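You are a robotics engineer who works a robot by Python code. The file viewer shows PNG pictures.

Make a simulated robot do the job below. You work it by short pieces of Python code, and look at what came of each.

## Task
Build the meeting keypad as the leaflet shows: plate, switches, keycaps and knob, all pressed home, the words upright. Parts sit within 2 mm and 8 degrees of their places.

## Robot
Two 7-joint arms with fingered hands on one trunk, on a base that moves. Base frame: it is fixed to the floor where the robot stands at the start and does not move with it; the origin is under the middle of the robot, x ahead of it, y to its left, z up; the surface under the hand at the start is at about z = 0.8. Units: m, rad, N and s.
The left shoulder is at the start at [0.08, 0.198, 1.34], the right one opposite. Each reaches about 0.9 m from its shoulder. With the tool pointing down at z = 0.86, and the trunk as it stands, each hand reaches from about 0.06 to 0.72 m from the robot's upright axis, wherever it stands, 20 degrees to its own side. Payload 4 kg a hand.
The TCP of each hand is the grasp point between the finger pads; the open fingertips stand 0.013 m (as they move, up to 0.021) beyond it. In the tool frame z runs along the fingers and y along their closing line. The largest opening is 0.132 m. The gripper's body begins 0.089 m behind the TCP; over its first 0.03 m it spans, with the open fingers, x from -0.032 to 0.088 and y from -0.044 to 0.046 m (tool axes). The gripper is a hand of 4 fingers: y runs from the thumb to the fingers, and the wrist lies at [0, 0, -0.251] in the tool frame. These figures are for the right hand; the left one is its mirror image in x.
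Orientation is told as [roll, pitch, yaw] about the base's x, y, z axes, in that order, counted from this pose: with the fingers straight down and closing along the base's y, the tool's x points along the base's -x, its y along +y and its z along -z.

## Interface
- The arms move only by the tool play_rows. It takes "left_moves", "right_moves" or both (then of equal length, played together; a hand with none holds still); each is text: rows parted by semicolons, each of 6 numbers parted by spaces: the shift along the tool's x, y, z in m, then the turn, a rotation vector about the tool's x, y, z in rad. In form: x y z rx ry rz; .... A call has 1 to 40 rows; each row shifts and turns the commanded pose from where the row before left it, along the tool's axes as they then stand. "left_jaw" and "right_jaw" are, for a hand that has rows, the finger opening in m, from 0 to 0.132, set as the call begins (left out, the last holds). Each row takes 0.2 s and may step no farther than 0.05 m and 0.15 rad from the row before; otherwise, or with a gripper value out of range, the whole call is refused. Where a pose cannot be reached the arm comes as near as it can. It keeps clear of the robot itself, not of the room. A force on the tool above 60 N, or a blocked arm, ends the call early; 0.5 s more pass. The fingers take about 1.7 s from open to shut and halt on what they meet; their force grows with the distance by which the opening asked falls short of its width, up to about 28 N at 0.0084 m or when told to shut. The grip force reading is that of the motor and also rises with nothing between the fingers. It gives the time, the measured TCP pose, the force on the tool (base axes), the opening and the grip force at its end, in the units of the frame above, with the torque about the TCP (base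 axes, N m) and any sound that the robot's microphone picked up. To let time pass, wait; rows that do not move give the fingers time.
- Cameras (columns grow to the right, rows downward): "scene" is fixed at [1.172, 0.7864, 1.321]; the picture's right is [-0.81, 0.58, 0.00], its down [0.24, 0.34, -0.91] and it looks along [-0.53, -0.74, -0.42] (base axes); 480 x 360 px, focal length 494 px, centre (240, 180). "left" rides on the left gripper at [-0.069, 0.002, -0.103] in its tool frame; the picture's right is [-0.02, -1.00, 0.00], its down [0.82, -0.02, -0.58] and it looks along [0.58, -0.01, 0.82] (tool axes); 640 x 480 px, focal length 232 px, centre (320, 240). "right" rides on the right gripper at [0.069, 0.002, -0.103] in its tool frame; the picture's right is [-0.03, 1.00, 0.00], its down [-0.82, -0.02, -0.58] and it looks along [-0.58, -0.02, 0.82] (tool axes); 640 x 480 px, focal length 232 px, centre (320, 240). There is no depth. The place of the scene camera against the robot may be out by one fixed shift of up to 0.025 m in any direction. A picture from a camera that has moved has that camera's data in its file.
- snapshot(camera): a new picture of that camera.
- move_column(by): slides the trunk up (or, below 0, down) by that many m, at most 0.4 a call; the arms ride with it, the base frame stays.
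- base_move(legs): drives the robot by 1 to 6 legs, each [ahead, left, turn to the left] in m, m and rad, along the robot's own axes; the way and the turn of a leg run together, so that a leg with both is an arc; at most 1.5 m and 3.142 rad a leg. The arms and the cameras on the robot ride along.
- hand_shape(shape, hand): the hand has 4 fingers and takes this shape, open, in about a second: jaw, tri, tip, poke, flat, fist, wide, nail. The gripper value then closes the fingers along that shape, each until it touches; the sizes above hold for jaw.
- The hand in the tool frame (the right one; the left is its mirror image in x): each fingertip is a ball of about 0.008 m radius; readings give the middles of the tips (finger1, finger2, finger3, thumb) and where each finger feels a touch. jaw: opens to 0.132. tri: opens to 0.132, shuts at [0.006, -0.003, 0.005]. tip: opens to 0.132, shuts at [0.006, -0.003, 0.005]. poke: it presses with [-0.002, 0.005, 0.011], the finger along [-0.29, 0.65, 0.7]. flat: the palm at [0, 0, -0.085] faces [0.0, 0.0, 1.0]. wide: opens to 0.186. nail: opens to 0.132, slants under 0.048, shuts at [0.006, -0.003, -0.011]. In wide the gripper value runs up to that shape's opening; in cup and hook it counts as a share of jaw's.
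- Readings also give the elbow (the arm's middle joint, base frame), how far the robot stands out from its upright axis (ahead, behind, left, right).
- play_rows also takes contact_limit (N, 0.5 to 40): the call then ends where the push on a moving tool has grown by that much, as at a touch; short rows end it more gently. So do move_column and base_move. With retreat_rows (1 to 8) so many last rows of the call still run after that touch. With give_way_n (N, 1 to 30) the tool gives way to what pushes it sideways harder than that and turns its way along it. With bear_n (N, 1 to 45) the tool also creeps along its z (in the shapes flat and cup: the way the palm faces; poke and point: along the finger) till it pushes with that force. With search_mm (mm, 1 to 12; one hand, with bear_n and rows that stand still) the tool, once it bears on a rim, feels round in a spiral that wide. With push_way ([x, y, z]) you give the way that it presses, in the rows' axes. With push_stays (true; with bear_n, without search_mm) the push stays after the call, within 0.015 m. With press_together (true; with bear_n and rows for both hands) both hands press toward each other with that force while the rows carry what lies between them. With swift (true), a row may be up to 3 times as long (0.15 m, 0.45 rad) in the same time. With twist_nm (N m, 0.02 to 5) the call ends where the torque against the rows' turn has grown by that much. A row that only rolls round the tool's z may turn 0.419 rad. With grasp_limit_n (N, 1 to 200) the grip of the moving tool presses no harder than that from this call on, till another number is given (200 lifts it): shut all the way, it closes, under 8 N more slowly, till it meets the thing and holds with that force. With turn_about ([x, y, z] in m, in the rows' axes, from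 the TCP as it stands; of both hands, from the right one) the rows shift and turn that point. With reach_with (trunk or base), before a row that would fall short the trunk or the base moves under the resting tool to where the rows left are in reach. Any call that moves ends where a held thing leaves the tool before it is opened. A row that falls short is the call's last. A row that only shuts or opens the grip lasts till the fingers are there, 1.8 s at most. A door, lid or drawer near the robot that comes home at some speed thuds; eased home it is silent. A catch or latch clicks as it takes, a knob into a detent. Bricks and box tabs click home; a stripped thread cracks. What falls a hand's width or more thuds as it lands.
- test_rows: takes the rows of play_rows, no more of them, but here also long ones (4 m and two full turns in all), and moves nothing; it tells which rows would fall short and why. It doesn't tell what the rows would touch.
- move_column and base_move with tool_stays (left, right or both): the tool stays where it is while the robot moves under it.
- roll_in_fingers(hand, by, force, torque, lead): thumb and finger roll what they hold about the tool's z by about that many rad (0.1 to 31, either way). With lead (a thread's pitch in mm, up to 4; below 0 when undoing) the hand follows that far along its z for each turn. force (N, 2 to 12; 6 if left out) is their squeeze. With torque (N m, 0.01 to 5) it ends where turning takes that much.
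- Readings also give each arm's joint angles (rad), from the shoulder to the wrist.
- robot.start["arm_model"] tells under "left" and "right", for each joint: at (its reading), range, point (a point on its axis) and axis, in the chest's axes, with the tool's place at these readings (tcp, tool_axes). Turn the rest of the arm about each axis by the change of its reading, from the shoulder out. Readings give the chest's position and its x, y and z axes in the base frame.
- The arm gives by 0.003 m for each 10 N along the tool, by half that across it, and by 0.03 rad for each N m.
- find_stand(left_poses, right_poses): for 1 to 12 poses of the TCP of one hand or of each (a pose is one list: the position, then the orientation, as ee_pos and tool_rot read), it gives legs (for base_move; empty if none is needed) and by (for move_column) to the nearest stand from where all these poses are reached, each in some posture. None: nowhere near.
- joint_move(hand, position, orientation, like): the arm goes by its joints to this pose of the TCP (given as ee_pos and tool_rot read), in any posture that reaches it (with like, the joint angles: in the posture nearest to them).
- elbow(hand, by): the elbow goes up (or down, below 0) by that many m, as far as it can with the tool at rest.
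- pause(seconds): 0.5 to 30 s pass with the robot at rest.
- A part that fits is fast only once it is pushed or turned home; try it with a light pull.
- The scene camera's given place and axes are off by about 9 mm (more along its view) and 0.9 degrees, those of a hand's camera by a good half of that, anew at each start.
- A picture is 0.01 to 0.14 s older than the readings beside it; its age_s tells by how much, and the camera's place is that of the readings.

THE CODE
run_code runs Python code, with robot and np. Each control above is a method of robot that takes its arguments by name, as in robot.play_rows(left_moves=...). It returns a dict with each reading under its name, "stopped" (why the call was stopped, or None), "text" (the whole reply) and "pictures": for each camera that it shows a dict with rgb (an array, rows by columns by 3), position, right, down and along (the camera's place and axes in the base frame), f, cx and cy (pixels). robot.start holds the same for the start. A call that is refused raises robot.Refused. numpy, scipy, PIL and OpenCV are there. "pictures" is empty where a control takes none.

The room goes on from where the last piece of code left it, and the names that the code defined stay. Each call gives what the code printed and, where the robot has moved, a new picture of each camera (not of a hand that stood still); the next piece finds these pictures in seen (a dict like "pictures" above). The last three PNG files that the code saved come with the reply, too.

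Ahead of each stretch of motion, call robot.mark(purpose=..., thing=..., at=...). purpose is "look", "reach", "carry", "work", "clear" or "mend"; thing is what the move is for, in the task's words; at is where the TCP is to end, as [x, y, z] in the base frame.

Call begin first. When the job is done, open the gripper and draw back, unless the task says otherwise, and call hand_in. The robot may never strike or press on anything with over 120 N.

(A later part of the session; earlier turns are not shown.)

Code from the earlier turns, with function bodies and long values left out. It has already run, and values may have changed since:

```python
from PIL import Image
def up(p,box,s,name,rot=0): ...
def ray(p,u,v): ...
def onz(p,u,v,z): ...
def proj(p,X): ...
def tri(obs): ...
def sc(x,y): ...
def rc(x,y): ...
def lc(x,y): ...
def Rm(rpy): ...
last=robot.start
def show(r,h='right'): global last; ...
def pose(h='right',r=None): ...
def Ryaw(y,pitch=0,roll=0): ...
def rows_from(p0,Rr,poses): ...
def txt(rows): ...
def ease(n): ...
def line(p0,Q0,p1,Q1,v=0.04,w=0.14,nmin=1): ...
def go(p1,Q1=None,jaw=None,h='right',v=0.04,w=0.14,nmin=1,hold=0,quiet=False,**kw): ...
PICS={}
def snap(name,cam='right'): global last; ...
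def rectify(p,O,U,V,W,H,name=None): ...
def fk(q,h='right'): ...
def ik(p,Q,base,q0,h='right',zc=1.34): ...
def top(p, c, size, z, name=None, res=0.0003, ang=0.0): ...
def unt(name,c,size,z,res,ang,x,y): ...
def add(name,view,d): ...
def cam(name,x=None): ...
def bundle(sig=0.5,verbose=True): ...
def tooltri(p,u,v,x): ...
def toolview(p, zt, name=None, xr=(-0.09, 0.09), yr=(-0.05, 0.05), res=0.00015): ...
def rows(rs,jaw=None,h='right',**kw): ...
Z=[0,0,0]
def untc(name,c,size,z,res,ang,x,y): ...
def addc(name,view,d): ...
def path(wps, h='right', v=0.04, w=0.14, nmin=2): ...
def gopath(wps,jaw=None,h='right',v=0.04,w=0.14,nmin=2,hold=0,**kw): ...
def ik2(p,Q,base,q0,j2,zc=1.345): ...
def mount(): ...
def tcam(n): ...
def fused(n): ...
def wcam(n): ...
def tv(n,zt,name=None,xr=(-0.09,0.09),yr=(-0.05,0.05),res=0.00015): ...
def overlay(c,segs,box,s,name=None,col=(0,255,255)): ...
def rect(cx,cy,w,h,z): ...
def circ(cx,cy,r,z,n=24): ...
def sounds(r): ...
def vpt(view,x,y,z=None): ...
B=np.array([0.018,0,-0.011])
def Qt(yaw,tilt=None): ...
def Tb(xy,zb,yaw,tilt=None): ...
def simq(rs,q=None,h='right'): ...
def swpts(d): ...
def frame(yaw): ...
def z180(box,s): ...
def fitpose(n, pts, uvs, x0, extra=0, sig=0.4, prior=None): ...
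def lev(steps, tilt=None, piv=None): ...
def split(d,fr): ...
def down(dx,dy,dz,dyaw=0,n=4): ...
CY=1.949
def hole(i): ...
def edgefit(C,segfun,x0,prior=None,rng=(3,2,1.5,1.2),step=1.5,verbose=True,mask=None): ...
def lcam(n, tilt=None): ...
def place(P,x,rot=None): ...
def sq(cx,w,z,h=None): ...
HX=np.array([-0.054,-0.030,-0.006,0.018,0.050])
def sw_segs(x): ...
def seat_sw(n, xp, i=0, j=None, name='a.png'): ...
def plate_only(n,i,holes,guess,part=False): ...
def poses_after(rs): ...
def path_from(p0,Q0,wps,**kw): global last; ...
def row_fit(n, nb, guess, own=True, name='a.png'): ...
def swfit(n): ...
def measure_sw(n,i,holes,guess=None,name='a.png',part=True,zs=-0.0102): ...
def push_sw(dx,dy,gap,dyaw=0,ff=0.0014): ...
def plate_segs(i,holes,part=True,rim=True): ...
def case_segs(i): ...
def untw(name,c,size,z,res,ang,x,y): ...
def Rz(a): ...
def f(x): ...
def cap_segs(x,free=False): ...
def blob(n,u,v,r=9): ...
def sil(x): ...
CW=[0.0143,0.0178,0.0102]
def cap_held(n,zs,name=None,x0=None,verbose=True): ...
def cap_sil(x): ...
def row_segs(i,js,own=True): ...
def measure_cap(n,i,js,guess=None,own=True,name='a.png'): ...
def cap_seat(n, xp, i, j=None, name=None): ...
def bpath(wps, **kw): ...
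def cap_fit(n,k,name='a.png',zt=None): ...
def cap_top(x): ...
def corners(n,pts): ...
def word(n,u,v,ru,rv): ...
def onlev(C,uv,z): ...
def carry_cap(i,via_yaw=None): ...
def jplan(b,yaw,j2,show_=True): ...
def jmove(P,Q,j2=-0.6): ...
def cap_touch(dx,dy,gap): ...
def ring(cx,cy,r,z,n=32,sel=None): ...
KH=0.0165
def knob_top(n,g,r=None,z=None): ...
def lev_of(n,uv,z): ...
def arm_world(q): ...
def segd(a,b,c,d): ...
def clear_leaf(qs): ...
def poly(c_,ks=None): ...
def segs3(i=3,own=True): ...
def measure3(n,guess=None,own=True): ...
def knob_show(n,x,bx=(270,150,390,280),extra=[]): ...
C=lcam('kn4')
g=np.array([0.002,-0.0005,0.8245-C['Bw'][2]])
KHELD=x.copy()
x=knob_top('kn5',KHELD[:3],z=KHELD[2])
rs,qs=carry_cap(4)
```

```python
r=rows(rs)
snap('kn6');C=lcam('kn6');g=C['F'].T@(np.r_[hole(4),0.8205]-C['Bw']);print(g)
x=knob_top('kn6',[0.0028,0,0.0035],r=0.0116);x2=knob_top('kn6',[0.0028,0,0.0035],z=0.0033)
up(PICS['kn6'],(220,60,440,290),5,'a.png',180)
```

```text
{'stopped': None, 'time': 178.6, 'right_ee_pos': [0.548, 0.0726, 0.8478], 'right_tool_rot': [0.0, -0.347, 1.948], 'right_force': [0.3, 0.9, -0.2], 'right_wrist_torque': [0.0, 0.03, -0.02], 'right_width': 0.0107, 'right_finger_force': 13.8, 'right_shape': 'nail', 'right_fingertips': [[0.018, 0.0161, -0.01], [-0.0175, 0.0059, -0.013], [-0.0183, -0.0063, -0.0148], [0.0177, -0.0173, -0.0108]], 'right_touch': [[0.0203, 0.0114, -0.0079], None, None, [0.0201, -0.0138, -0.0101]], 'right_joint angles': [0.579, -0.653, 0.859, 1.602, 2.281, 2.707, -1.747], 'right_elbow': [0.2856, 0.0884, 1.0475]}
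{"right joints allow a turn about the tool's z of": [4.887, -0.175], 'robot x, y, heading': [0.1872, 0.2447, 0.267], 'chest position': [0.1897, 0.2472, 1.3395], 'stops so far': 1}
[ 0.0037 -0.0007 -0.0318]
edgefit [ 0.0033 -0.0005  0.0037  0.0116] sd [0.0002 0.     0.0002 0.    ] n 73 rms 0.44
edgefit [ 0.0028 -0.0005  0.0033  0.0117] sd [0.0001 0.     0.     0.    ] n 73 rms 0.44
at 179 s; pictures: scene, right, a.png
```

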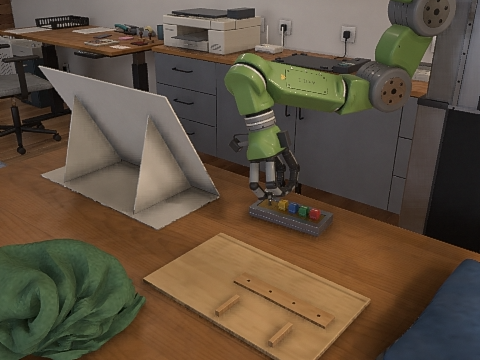

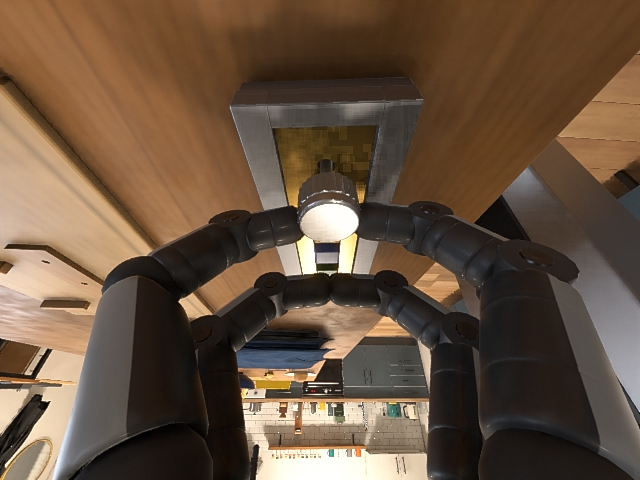

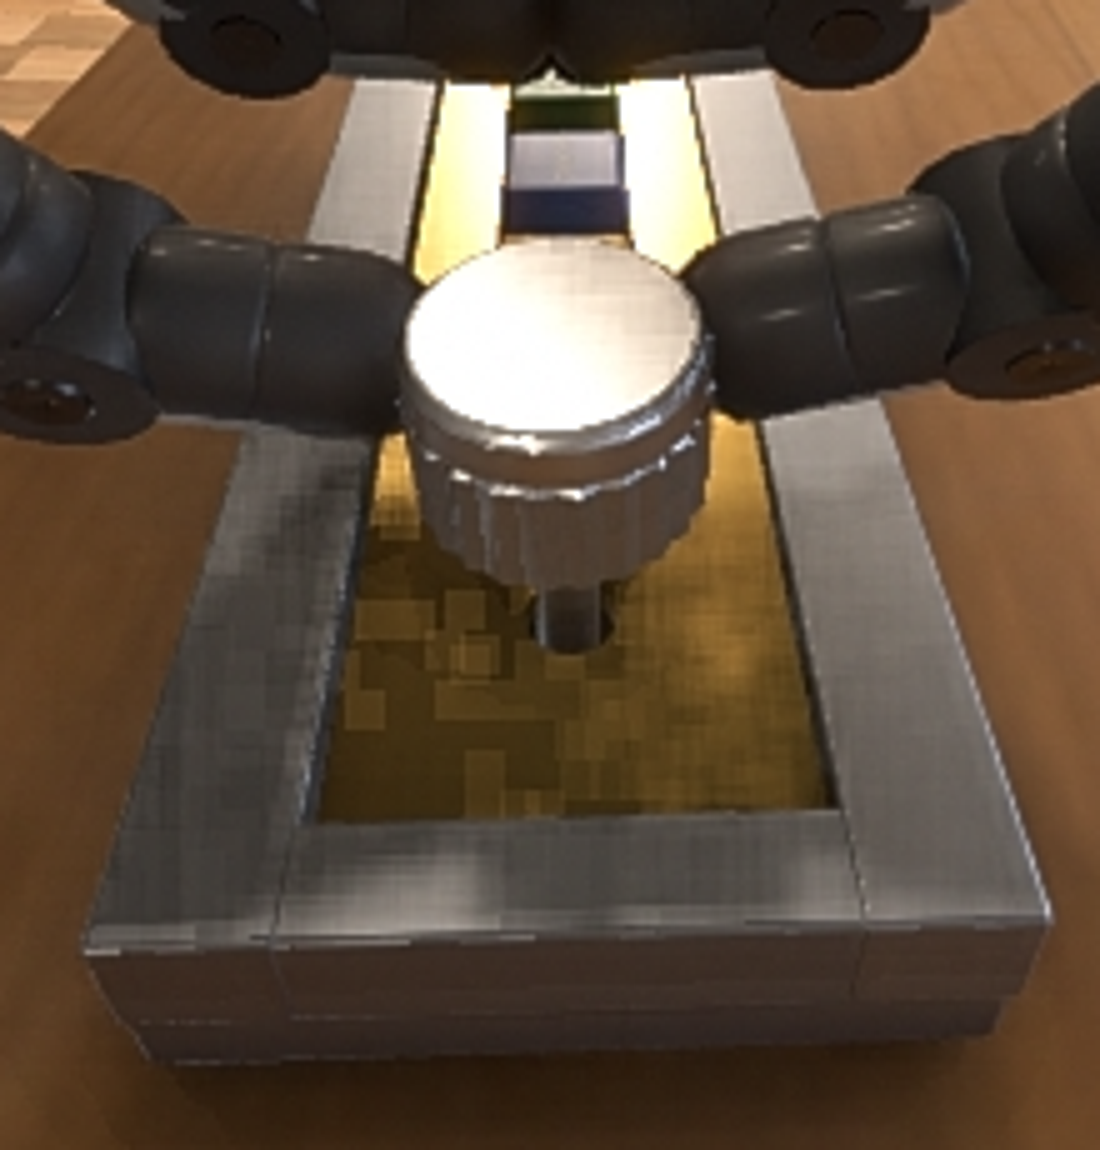

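```python
es=[]
for n,g in(('yc5',[0.0005,-0.0003,-0.0292]),('yc6',[-0.0011,0.0008,-0.0212]),('yc7',[-0.001,0.0012,-0.016]),('yc8',[-0.0007,0.0011,-0.0321])):
    C=lcam(n);xp=edgefit(C,segs3(3,False),np.r_[g,-0.002],rng=(2,1.2),verbose=False)
    fe=lambda x:place(np.array([[x[0],-0.018,0.0025],[x[0],0.018,0.0025]]),xp).reshape(-1,2,3)
    e=edgefit(C,fe,[0.0705-0.018],rng=(3,2,1.2),verbose=False);es.append(e[0]+0.018-0.050);print(n,es[-1])
XE=np.mean(es)
def segs4(hole_=True):
    sg=[]
    for sy in(-1,1):
        sg.append(np.array(([-0.005,sy*0.0356,0.0025],[0.030,sy*0.0356,0.0025])))
        sg.append(np.array(([-0.075,sy*0.0356,0.0025],[-0.045,sy*0.0356,0.0025])))
    sg.append(np.array([[XE,-0.018,0.0025],[XE,0.018,0.0025]]))
    if hole_: sg+=poly(circ(0,-0.0002,0.0044,0,12),[0,1,2,9,10,11])
    sg=np.array(sg).reshape(-1,3)
    return lambda x:place(sg,x).reshape(-1,2,3)
def measure4(n,guess=None,hole_=True,kg=(0.0028,-0.0003,0.0033)):
    if n not in PICS: snap(n)
    C=lcam(n)
    if guess is None: guess=C['F'].T@(np.r_[hole(4),0.8205]-C['Bw'])
    print('guess',guess)
    fn=segs4(hole_);xp=edgefit(C,fn,np.r_[guess,0],rng=(4,3,2,1.2))
    k=knob_top(n,kg,z=kg[2]);k2=knob_top(n,kg,r=0.0116)
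    print('shaft top - knob bottom',xp[:3]+[0,0,0.0131]-k[:3]+[0,0,KH],'hole world',C['Bw']+C['F']@xp[:3])
    bx=np.array((225,90,435,290))
    sg=list(fn(xp))+list(ring(k[0],k[1],k[3],k[2],40))+list(ring(k[0],k[1],0.013,k[2]-KH,40))+[place(np.array([[0,sy*0.003,0],[0,sy*0.003,0.012]]),xp) for sy in(-1,1)]
    Image.fromarray(overlay(C,sg,bx,5.5)).rotate(180).save('a.png')
    return xp,k
xp,k=measure4('kn6')
```

```text
yc5 0.02101162778172465
yc6 0.021012096487512913
yc7 0.020991328665510484
yc8 0.0210097954390826
guess [ 0.0037 -0.0007 -0.0318]
edgefit [ 0.0044 -0.0012 -0.0308  0.0012] sd [0.     0.     0.0001 0.001 ] n 206 rms 0.26
edgefit [ 0.0028 -0.0005  0.0033  0.0117] sd [0.0001 0.     0.     0.    ] n 73 rms 0.44
edgefit [ 0.0033 -0.0005  0.0037  0.0116] sd [0.0002 0.     0.0002 0.    ] n 73 rms 0.44
shaft top - knob bottom [ 0.0016 -0.0007 -0.0045] hole world [0.5573 0.0494 0.8215]
at 179 s; pictures: a.png
```

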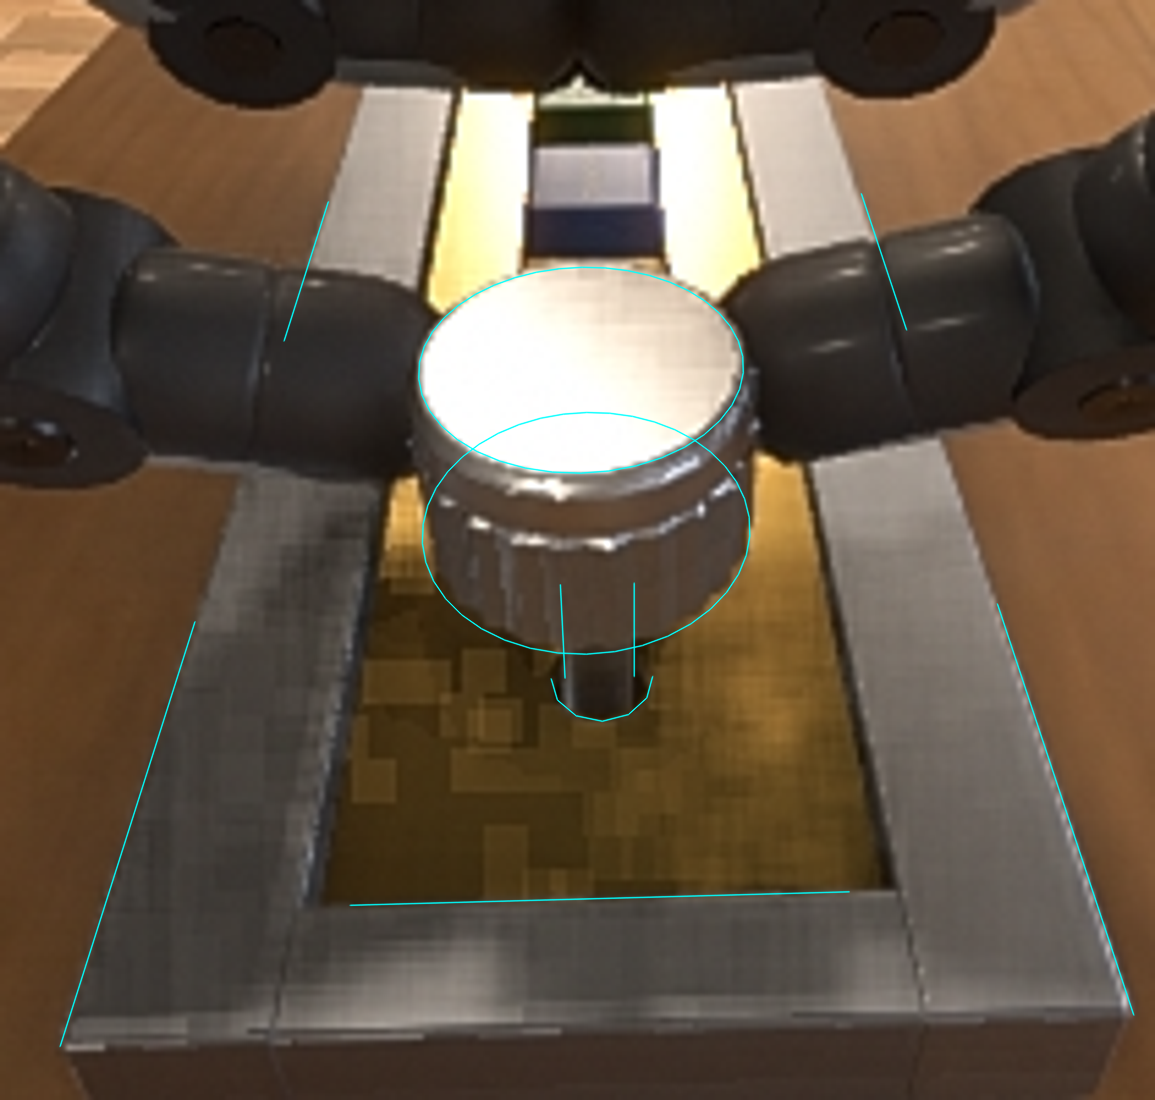

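```python
r=rows(lev([(0.0006,-0.0004,-0.0018),(0.0004,-0.0003,-0.0016)]+[(0,0,-0.0012)]*3),contact_limit=4)
xp,k=measure4('kn7')
```

```text
{'stopped': None, 'time': 180.0, 'right_ee_pos': [0.5481, 0.0735, 0.8404], 'right_tool_rot': [0.0, -0.345, 1.948], 'right_force': [-0.2, -0.7, 0.2], 'right_wrist_torque': [-0.01, 0.01, -0.03], 'right_width': 0.0105, 'right_finger_force': 14.0, 'right_shape': 'nail', 'right_fingertips': [[0.018, 0.0161, -0.01], [-0.0175, 0.0059, -0.013], [-0.0183, -0.0063, -0.0148], [0.0188, -0.0177, -0.0099]], 'right_touch': [[0.021, 0.0114, -0.0078], None, None, [0.0203, -0.0124, -0.0093]], 'right_joint angles': [0.576, -0.632, 0.822, 1.607, 2.307, 2.677, -1.719], 'right_elbow': [0.2858, 0.0863, 1.0444]}
{"right joints allow a turn about the tool's z of": [4.887, -0.349], 'robot x, y, heading': [0.1872, 0.2447, 0.267], 'chest position': [0.1897, 0.2472, 1.3395], 'stops so far': 1}
guess [ 0.0049  0.0004 -0.0247]
edgefit [ 0.0047  0.0001 -0.0246 -0.0013] sd [0.     0.     0.0001 0.001 ] n 209 rms 0.24
edgefit [ 0.0028 -0.0005  0.0033  0.0114] sd [0. 0. 0. 0.] n 86 rms 0.36
edgefit [ 0.0016 -0.0005  0.0023  0.0116] sd [0.0002 0.     0.0002 0.    ] n 86 rms 0.36
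shaft top - knob bottom [0.0019 0.0006 0.0017] hole world [0.5568 0.0501 0.8206]
at 180 s; pictures: scene, right, a.png
```

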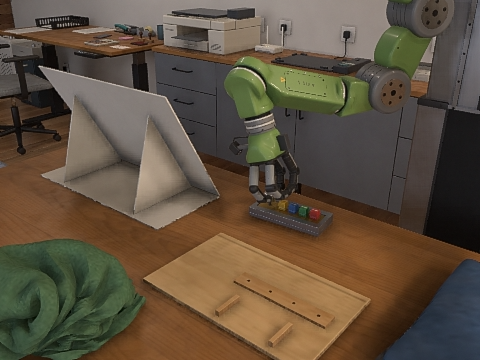

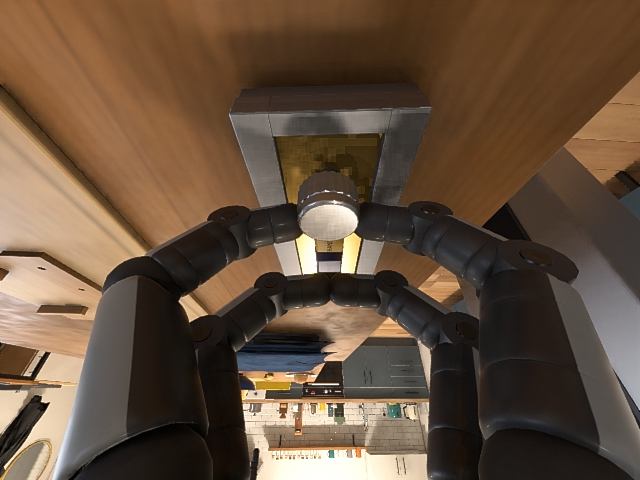

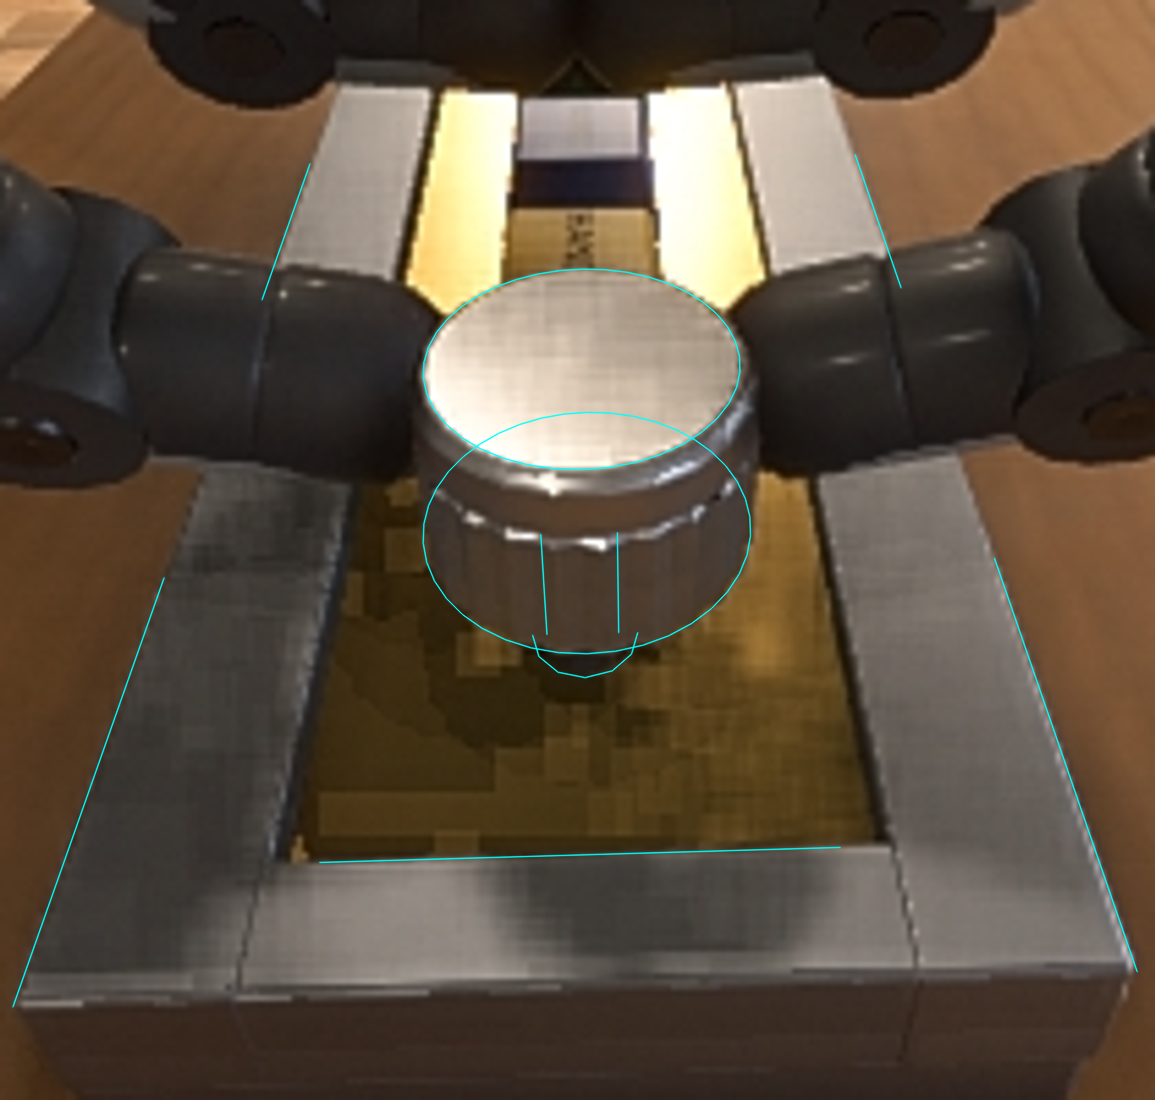

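```python
robot.mark(purpose='work',thing='knob',at=[0.549,0.072,0.830])
r=rows(lev([(0.0012,0.0004,-0.0001),(0.0003,0.0001,-0.0008)]+[(0,0,-0.0012)]*3),contact_limit=4)
xp,k=measure4('kn8',hole_=False)
```

```text
{'stopped': "stopped in row 4 (right hand): the force on the tool changed by as much as was asked; the commanded pose now lies on the row's line, as far along as the tool got", 'time': 181.3, 'right_ee_pos': [0.5477, 0.0718, 0.8398], 'right_tool_rot': [0.0, -0.345, 1.948], 'right_force': [-1.2, 1.5, 1.3], 'right_wrist_torque': [-0.05, 0.0, -0.04], 'right_width': 0.0105, 'right_finger_force': 14.1, 'right_shape': 'nail', 'right_fingertips': [[0.018, 0.0161, -0.01], [-0.0175, 0.0059, -0.013], [-0.0183, -0.0063, -0.0148], [0.0188, -0.0177, -0.0099]], 'right_touch': [[0.021, 0.0106, -0.0071], None, None, [0.0203, -0.0128, -0.0091]], 'right_joint angles': [0.581, -0.63, 0.822, 1.604, 2.306, 2.676, -1.724], 'right_elbow': [0.2888, 0.0878, 1.043]}
{"right joints allow a turn about the tool's z of": [4.887, -0.873], 'robot x, y, heading': [0.1872, 0.2447, 0.267], 'chest position': [0.1893, 0.2476, 1.3395], 'stops so far': 1, 'stopped in row 4 (right hand)': "the force on the tool changed by as much as was asked; the commanded pose now lies on the row's line, as far along as the tool got"}
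guess [ 0.0028 -0.0004 -0.0241]
edgefit [ 0.0033 -0.0005 -0.0242 -0.0019] sd [0.     0.     0.0001 0.0009] n 198 rms 0.23
edgefit [ 0.003  -0.0005  0.0033  0.0116] sd [0. 0. 0. 0.] n 87 rms 0.42
edgefit [ 0.0029 -0.0005  0.0032  0.0116] sd [0.0002 0.     0.0002 0.    ] n 87 rms 0.42
shaft top - knob bottom [ 0.0003 -0.      0.0021] hole world [0.5569 0.0494 0.8204]
at 181 s; pictures: scene, a.png
```

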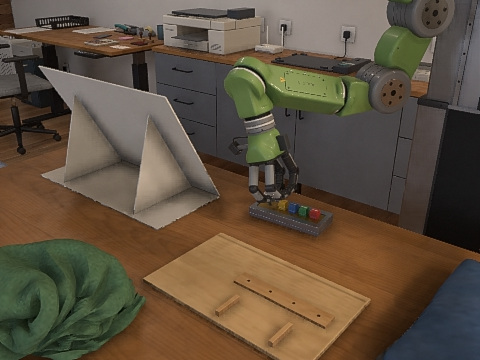

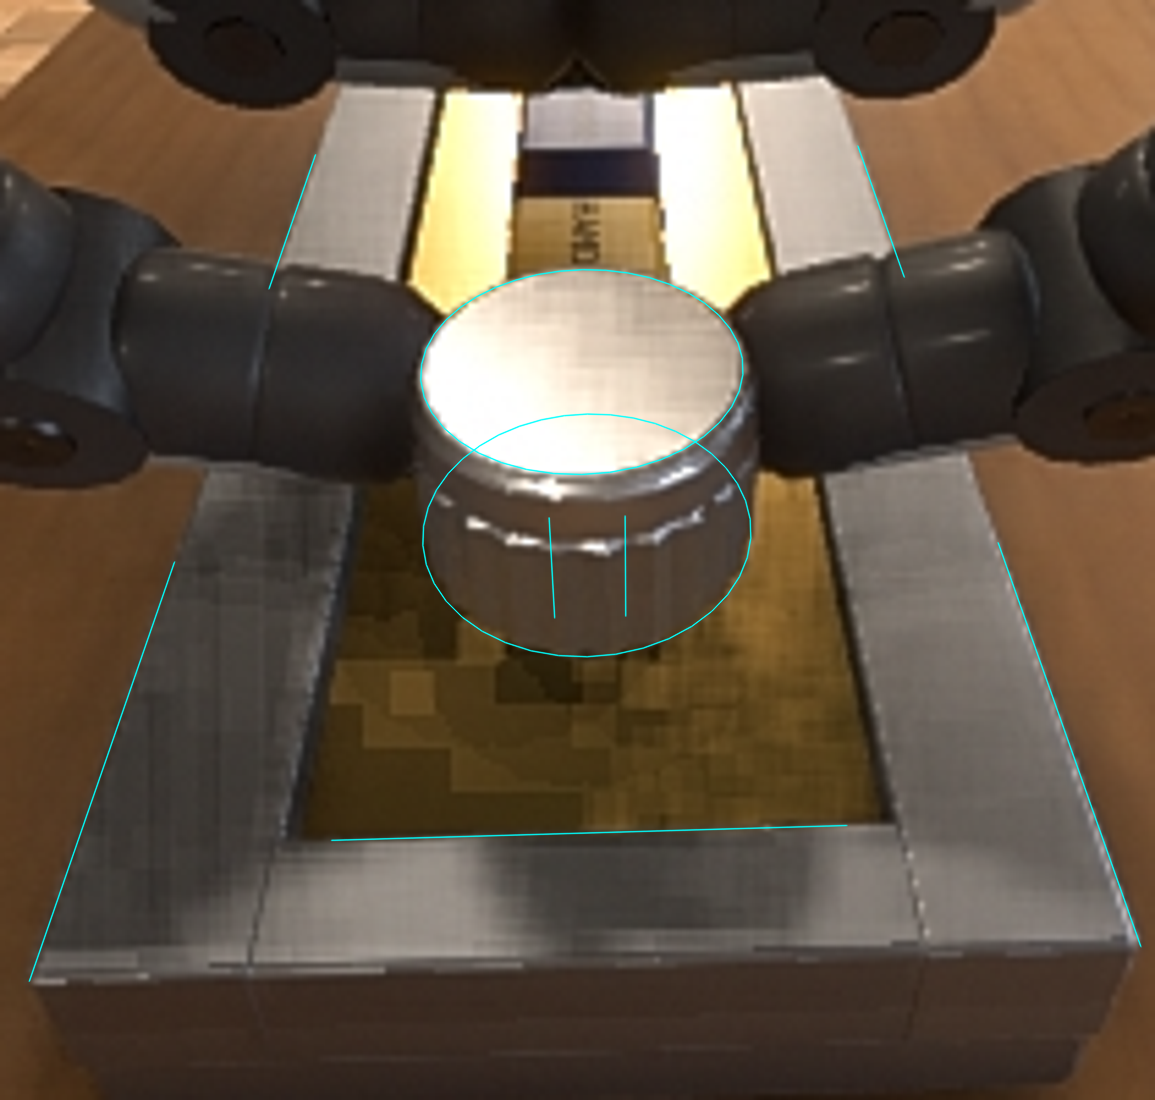

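```python
r=rows(lev([(0,0,-0.0012)]*16),contact_limit=18)
snap('kn9');C=lcam('kn9');print(C['Bw'])
xp,k=measure4('kn9',hole_=False)
```

```text
{'stopped': "stopped in row 16 (right hand): the force on the tool changed by as much as was asked; the commanded pose now lies on the row's line, as far along as the tool got", 'time': 185.2, 'right_ee_pos': [0.548, 0.073, 0.8281], 'right_tool_rot': [0.001, -0.335, 1.944], 'right_force': [-2.9, 4.0, 5.4], 'right_wrist_torque': [-0.16, 0.01, 0.03], 'right_width': 0.0107, 'right_finger_force': 14.1, 'right_shape': 'nail', 'right_fingertips': [[0.0184, 0.0168, -0.0107], [-0.0175, 0.0059, -0.013], [-0.0183, -0.0063, -0.0148], [0.019, -0.0171, -0.0108]], 'right_touch': [[0.0222, 0.0113, -0.0069], None, None, [0.0209, -0.0136, -0.0087]], 'right_joint angles': [0.572, -0.6, 0.756, 1.621, 2.353, 2.609, -1.665], 'right_elbow': [0.2872, 0.0855, 1.0381]}
{"right joints allow a turn about the tool's z of": [4.887, -1.396], 'robot x, y, heading': [0.1873, 0.2447, 0.267], 'chest position': [0.1881, 0.2487, 1.3383], 'heard': 'snap', 'stops so far': 1, 'stopped in row 16 (right hand)': "the force on the tool changed by as much as was asked; the commanded pose now lies on the row's line, as far along as the tool got"}
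[0.5548 0.0534 0.8335]
guess [ 0.004  -0.0004 -0.013 ]
edgefit [ 0.0043 -0.0006 -0.0129 -0.0055] sd [0.     0.     0.     0.0009] n 196 rms 0.24
edgefit [ 0.0008 -0.0002  0.0033  0.0118] sd [0. 0. 0. 0.] n 87 rms 0.35
edgefit [ 0.0019 -0.0003  0.0042  0.0116] sd [0.0002 0.     0.0001 0.    ] n 87 rms 0.35
shaft top - knob bottom [ 0.0034 -0.0004  0.0134] hole world [0.5569 0.0496 0.8207]
at 185 s; pictures: scene, right, a.png
```

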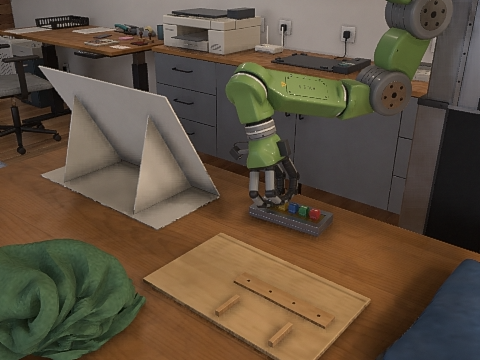

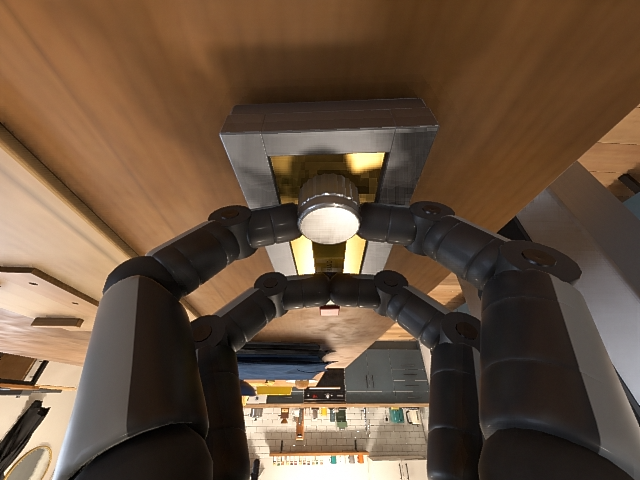

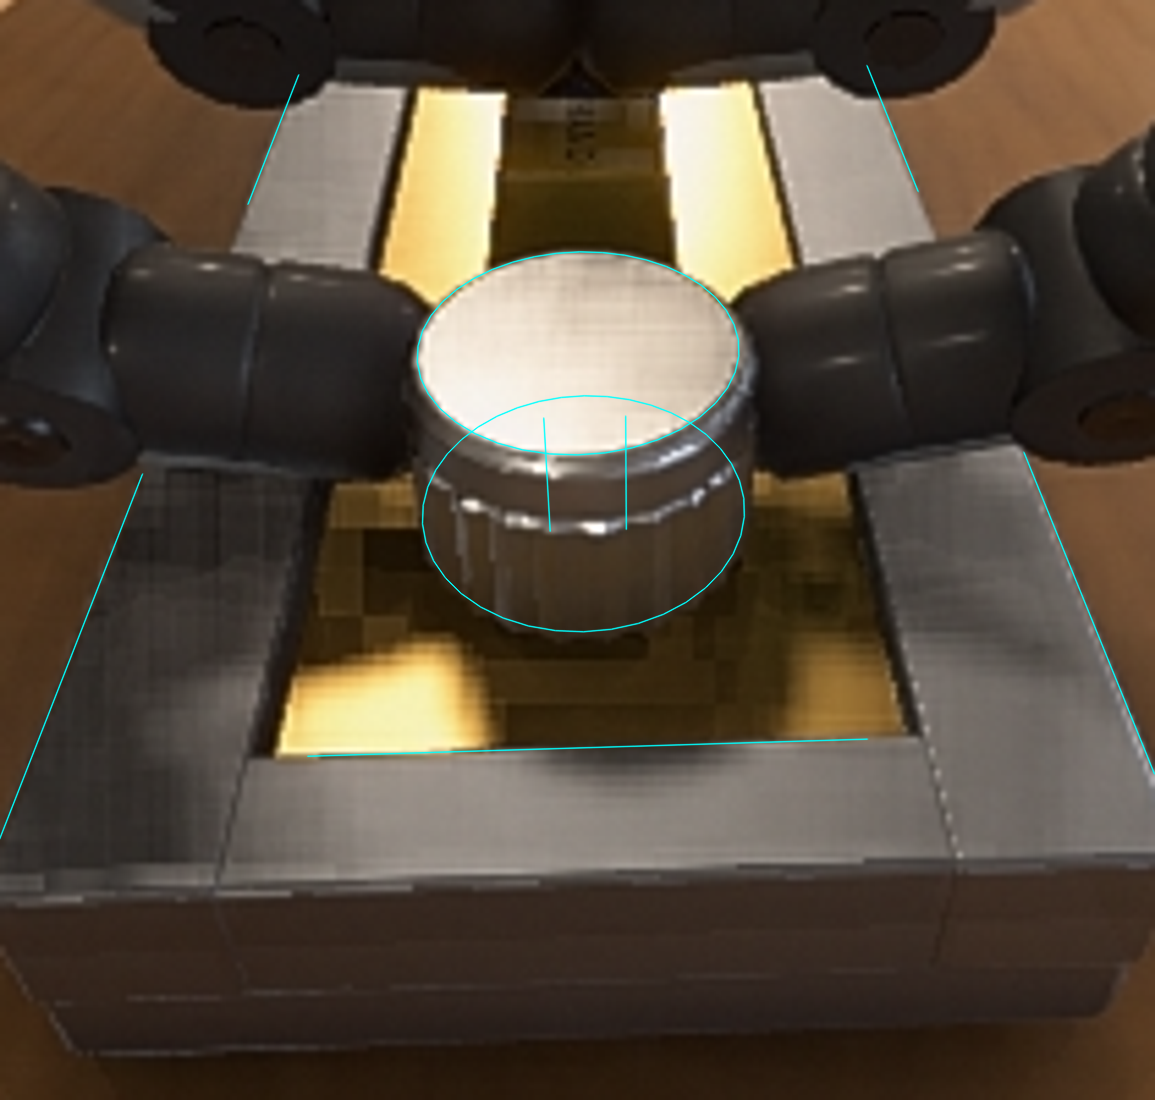

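```python
robot.mark(purpose='clear',thing='knob',at=[0.548,0.073,0.852])
r=rows(lev([(0,0,.001),(0,0,.005),(0,0,.009),(0,0,.009)]),jaw=0.038)
snap('kn10');C=lcam('kn10');g=C['F'].T@(np.r_[hole(4),0.8205]-C['Bw'])
xp,k=measure4('kn10',hole_=False,kg=g+[0,0,0.0187])
kk=edgefit(C,lambda x:ring(xp[0],xp[1]+x[2],x[1],xp[2]+x[0],40),[0.0187,0.0115,0],rng=(3,2,1.2));print('knob top over plate, r, dy',kk)
up(PICS['kn10'],(220,90,440,300),5,'b.png',180)
```

```text
{'stopped': None, 'time': 188.8, 'right_ee_pos': [0.549, 0.071, 0.8504], 'right_tool_rot': [0.0, -0.345, 1.941], 'right_force': [0.0, 0.5, 0.0], 'right_wrist_torque': [-0.02, -0.01, -0.02], 'right_width': 0.038, 'right_finger_force': 0.0, 'right_shape': 'nail', 'right_fingertips': [[0.0173, 0.0268, -0.0112], [-0.0178, 0.0277, -0.011], [-0.0181, -0.027, -0.0103], [0.0191, -0.0274, -0.0108]], 'right_joint angles': [0.583, -0.658, 0.881, 1.592, 2.265, 2.724, -1.758], 'right_elbow': [0.2873, 0.0877, 1.0487]}
{"right joints allow a turn about the tool's z of": [4.887, -0.524], 'robot x, y, heading': [0.1872, 0.2447, 0.267], 'chest position': [0.1906, 0.2471, 1.3379], 'stops so far': 1}
guess [ 0.0018  0.0001 -0.0347]
edgefit [ 0.0025 -0.0001 -0.0347 -0.0047] sd [0.     0.     0.0001 0.0011] n 186 rms 0.25
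edgefit [ 0.0023  0.0001 -0.016   0.0112] sd [0. 0. 0. 0.] n 79 rms 0.38
edgefit [-0.      0.0001 -0.0186  0.0116] sd [0.0002 0.     0.0002 0.    ] n 79 rms 0.38
shaft top - knob bottom [ 0.0001 -0.0002  0.0109] hole world [0.557  0.0493 0.8205]
edgefit [0.0188 0.0112 0.0002] sd [0. 0. 0.] n 79 rms 0.37
knob top over plate, r, dy [0.0188 0.0112 0.0002]
at 189 s; pictures: scene, right, a.png, b.png
```

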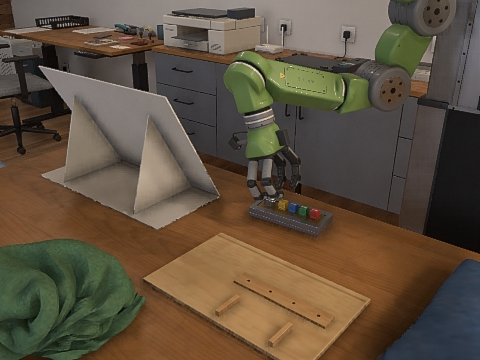

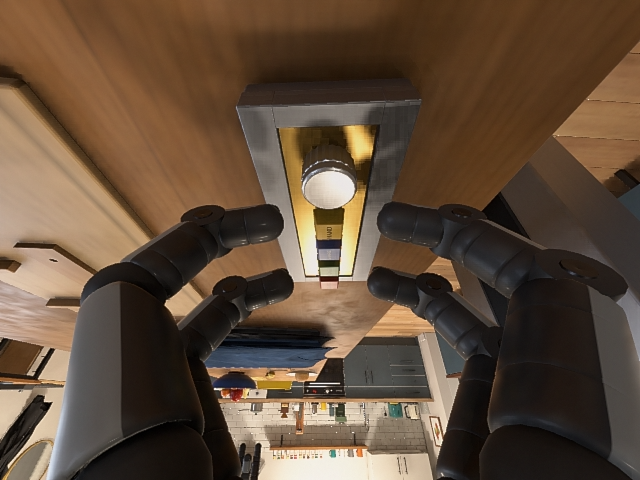

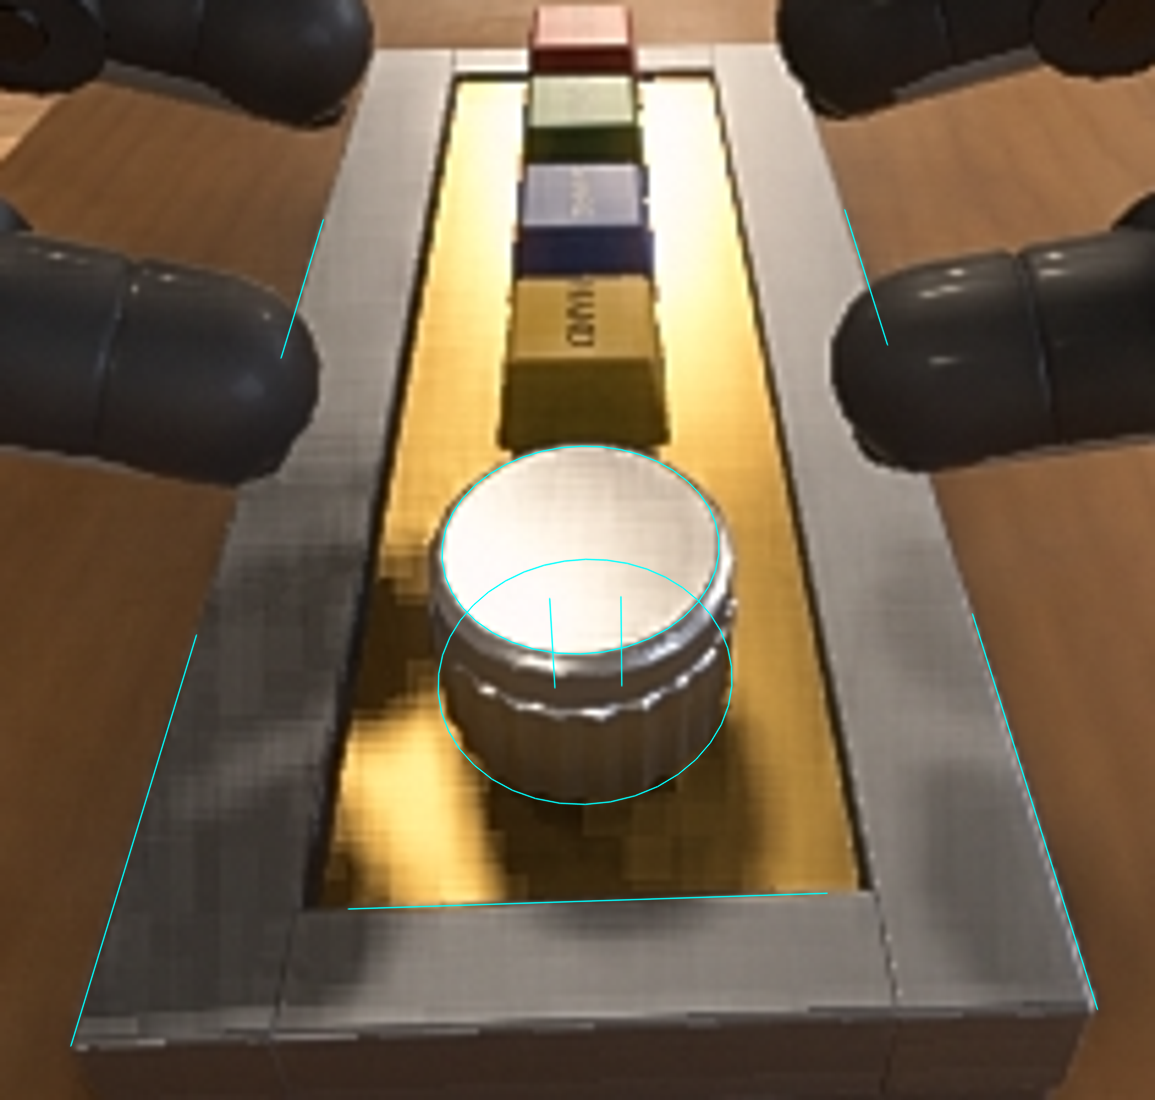

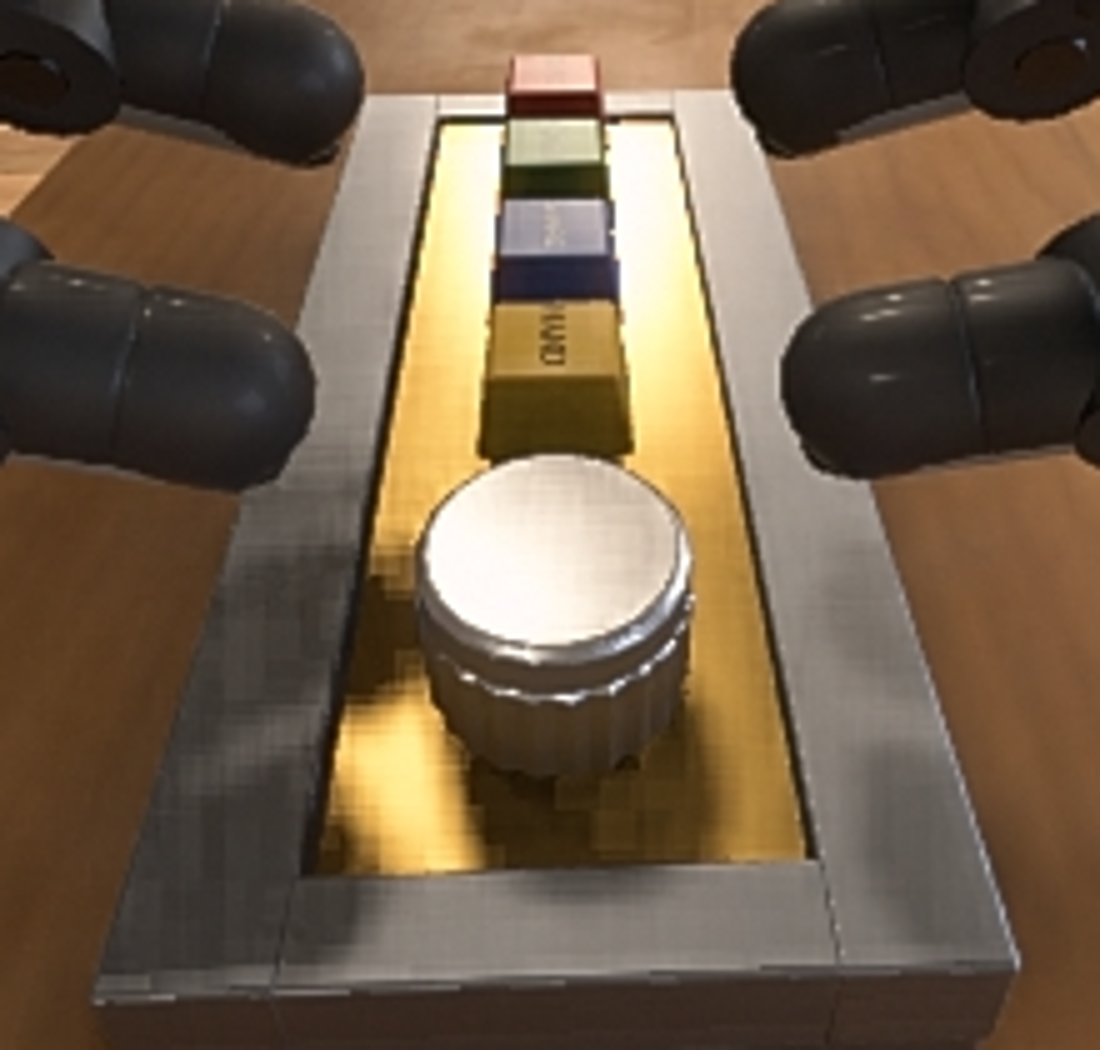

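```python
C=lcam('kn10')
for j in range(4):
    wt=CW[0]/2;x0=HX[j]-HX[4]
    fn=lambda x:place(np.array([[x0-wt,x[1]-wt*.7,x[0]],[x0-wt,x[1]+wt*.7,x[0]],[x0+wt,x[1]-wt*.7,x[0]],[x0+wt,x[1]+wt*.7,x[0]]]),xp).reshape(-1,2,3)
    x=edgefit(C,fn,[0.017,0],rng=(2,1.2),prior=lambda x:[x[1]/0.0001],verbose=False);print('cap',j,'top over plate',x[0])
p0,Q0=pose();b0=p0+Q0@B
for tg,yw,tl in(([0.60,0.11,0.95],1.8,0.35),([0.60,0.11,0.95],1.8,0.2),([0.60,0.10,0.95],1.9,0.15)):
    rs=path([Tb(b0[:2]+[0.004,0.006],b0[2]+0.025,CY-0.02,0.32),Tb(tg[:2],tg[2],yw,tl)]);qs=simq(rs)
    print(len(rs),np.round(qs.min(0),2),np.round(qs.max(0),2),clear_leaf(qs))
print(last['trunk travel left (down, up)'])
```

```text
cap 0 top over plate 0.017405266097906703
cap 1 top over plate 0.017338184823152854
cap 2 top over plate 0.0174696091783119
cap 3 top over plate 0.017628844773143137
5 [ 0.37 -0.73  0.94  1.46  2.06  2.77 -1.76] [ 0.56 -0.69  1.28  1.6   2.22  3.03 -1.62] [0.172 0.153 0.095]
5 [ 0.25 -0.73  0.94  1.55  1.96  2.77 -1.76] [ 0.56 -0.69  1.22  1.61  2.22  2.97 -1.51] [0.172 0.153 0.095]
5 [ 0.25 -0.76  0.93  1.53  1.94  2.76 -1.76] [ 0.56 -0.69  1.27  1.6   2.23  2.94 -1.6 ] [0.172 0.153 0.095]
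[-0.748, 0.092]
at 189 s; pictures: none, as the robot has not moved
```

```python
robot.mark(purpose='clear',thing='keypad',at=[0.549,0.071,0.93])
r=robot.move_column(by=0.08);show(r)
snap('end');up(PICS['end'],(240,20,420,240),5,'a.png',90)
snap('ends','scene');up(PICS['ends'],(230,170,350,250),9,'b.png')
```

```text
{'stopped': None, 'time': 190.2, 'right_ee_pos': [0.5491, 0.0696, 0.9323], 'right_tool_rot': [0.0, -0.345, 1.941], 'right_force': [-0.6, -0.1, -0.3], 'right_wrist_torque': [0.0, 0.01, 0.0], 'right_width': 0.038, 'right_finger_force': 0.0, 'right_shape': 'nail', 'right_fingertips': [[0.0173, 0.0268, -0.0112], [-0.0178, 0.0277, -0.011], [-0.0181, -0.027, -0.0103], [0.0191, -0.0274, -0.0108]], 'right_joint angles': [0.583, -0.684, 0.934, 1.557, 2.283, 2.704, -1.744], 'right_elbow': [0.291, 0.0847, 1.1318]}
{'robot x, y, heading': [0.1872, 0.2447, 0.267], 'chest position': [0.1902, 0.2474, 1.4155], 'stops so far': 1}
at 190 s; pictures: scene, right, left, a.png, b.png
```

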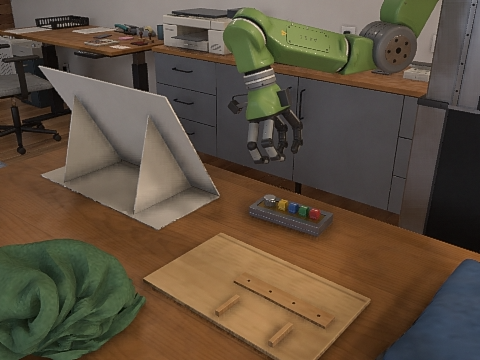

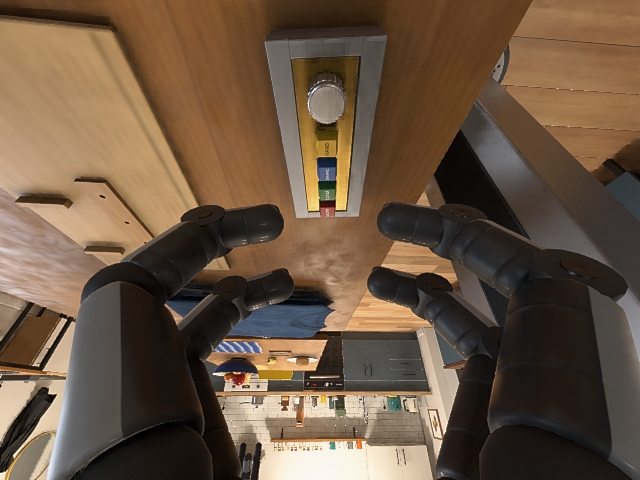

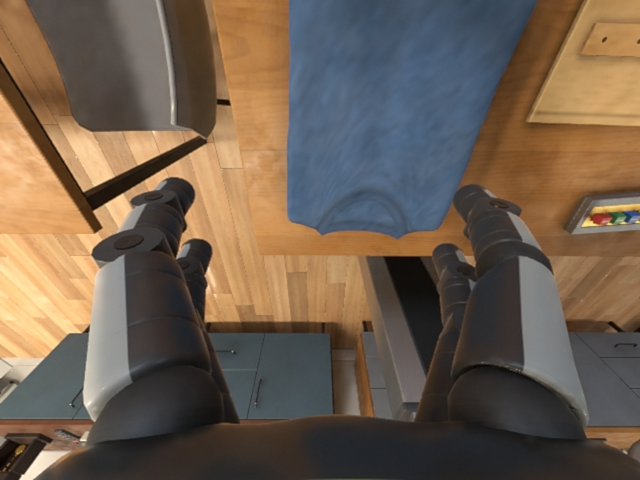

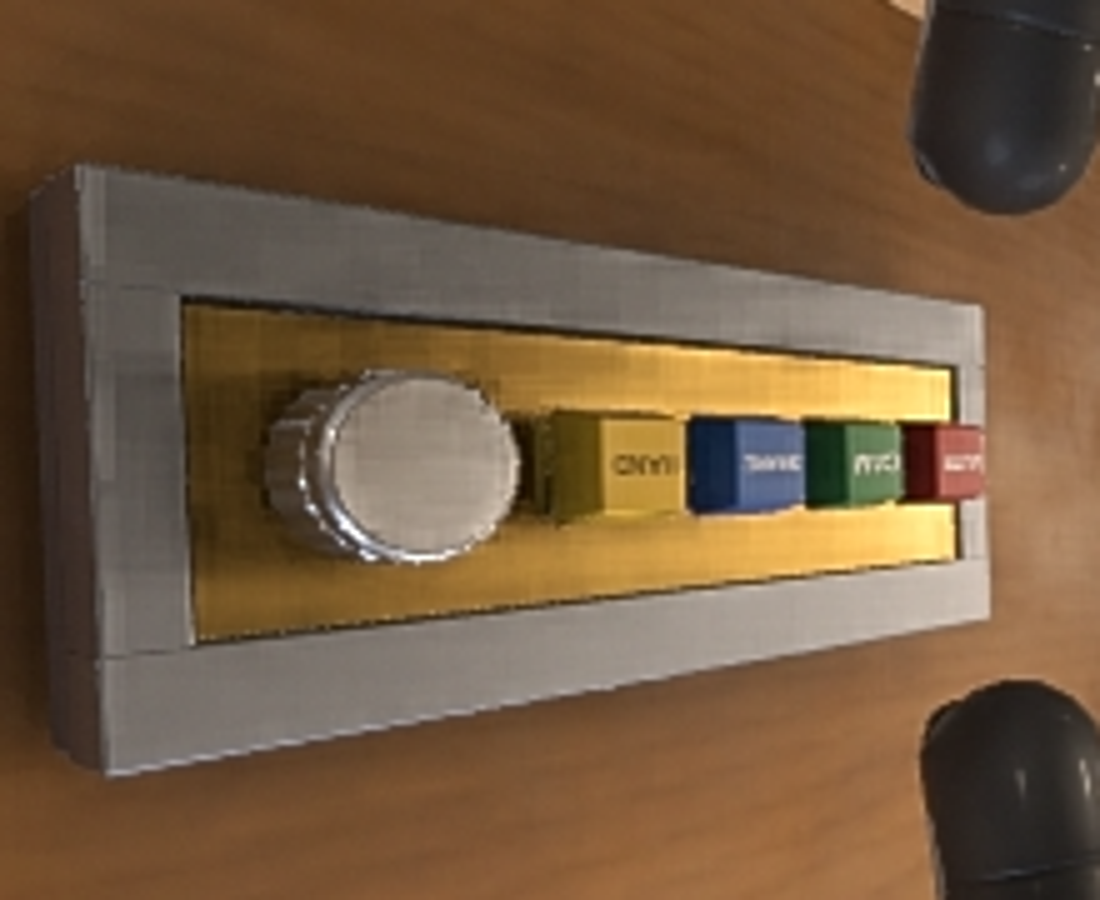

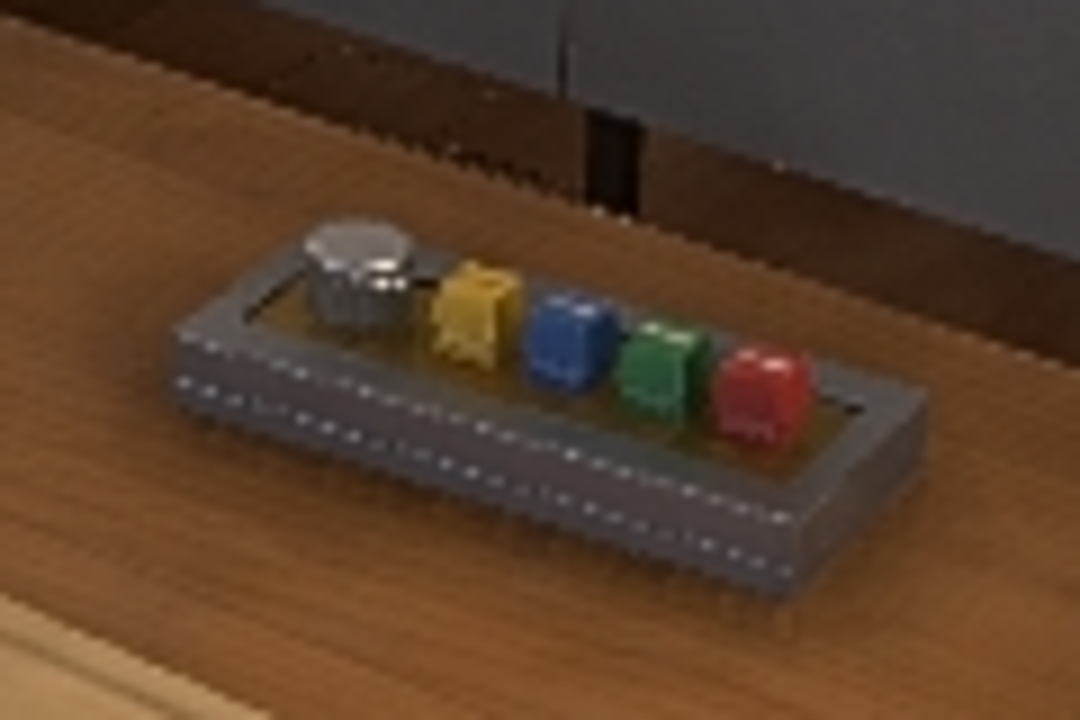

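Request:
hand_in()

```text
Handed in.
```

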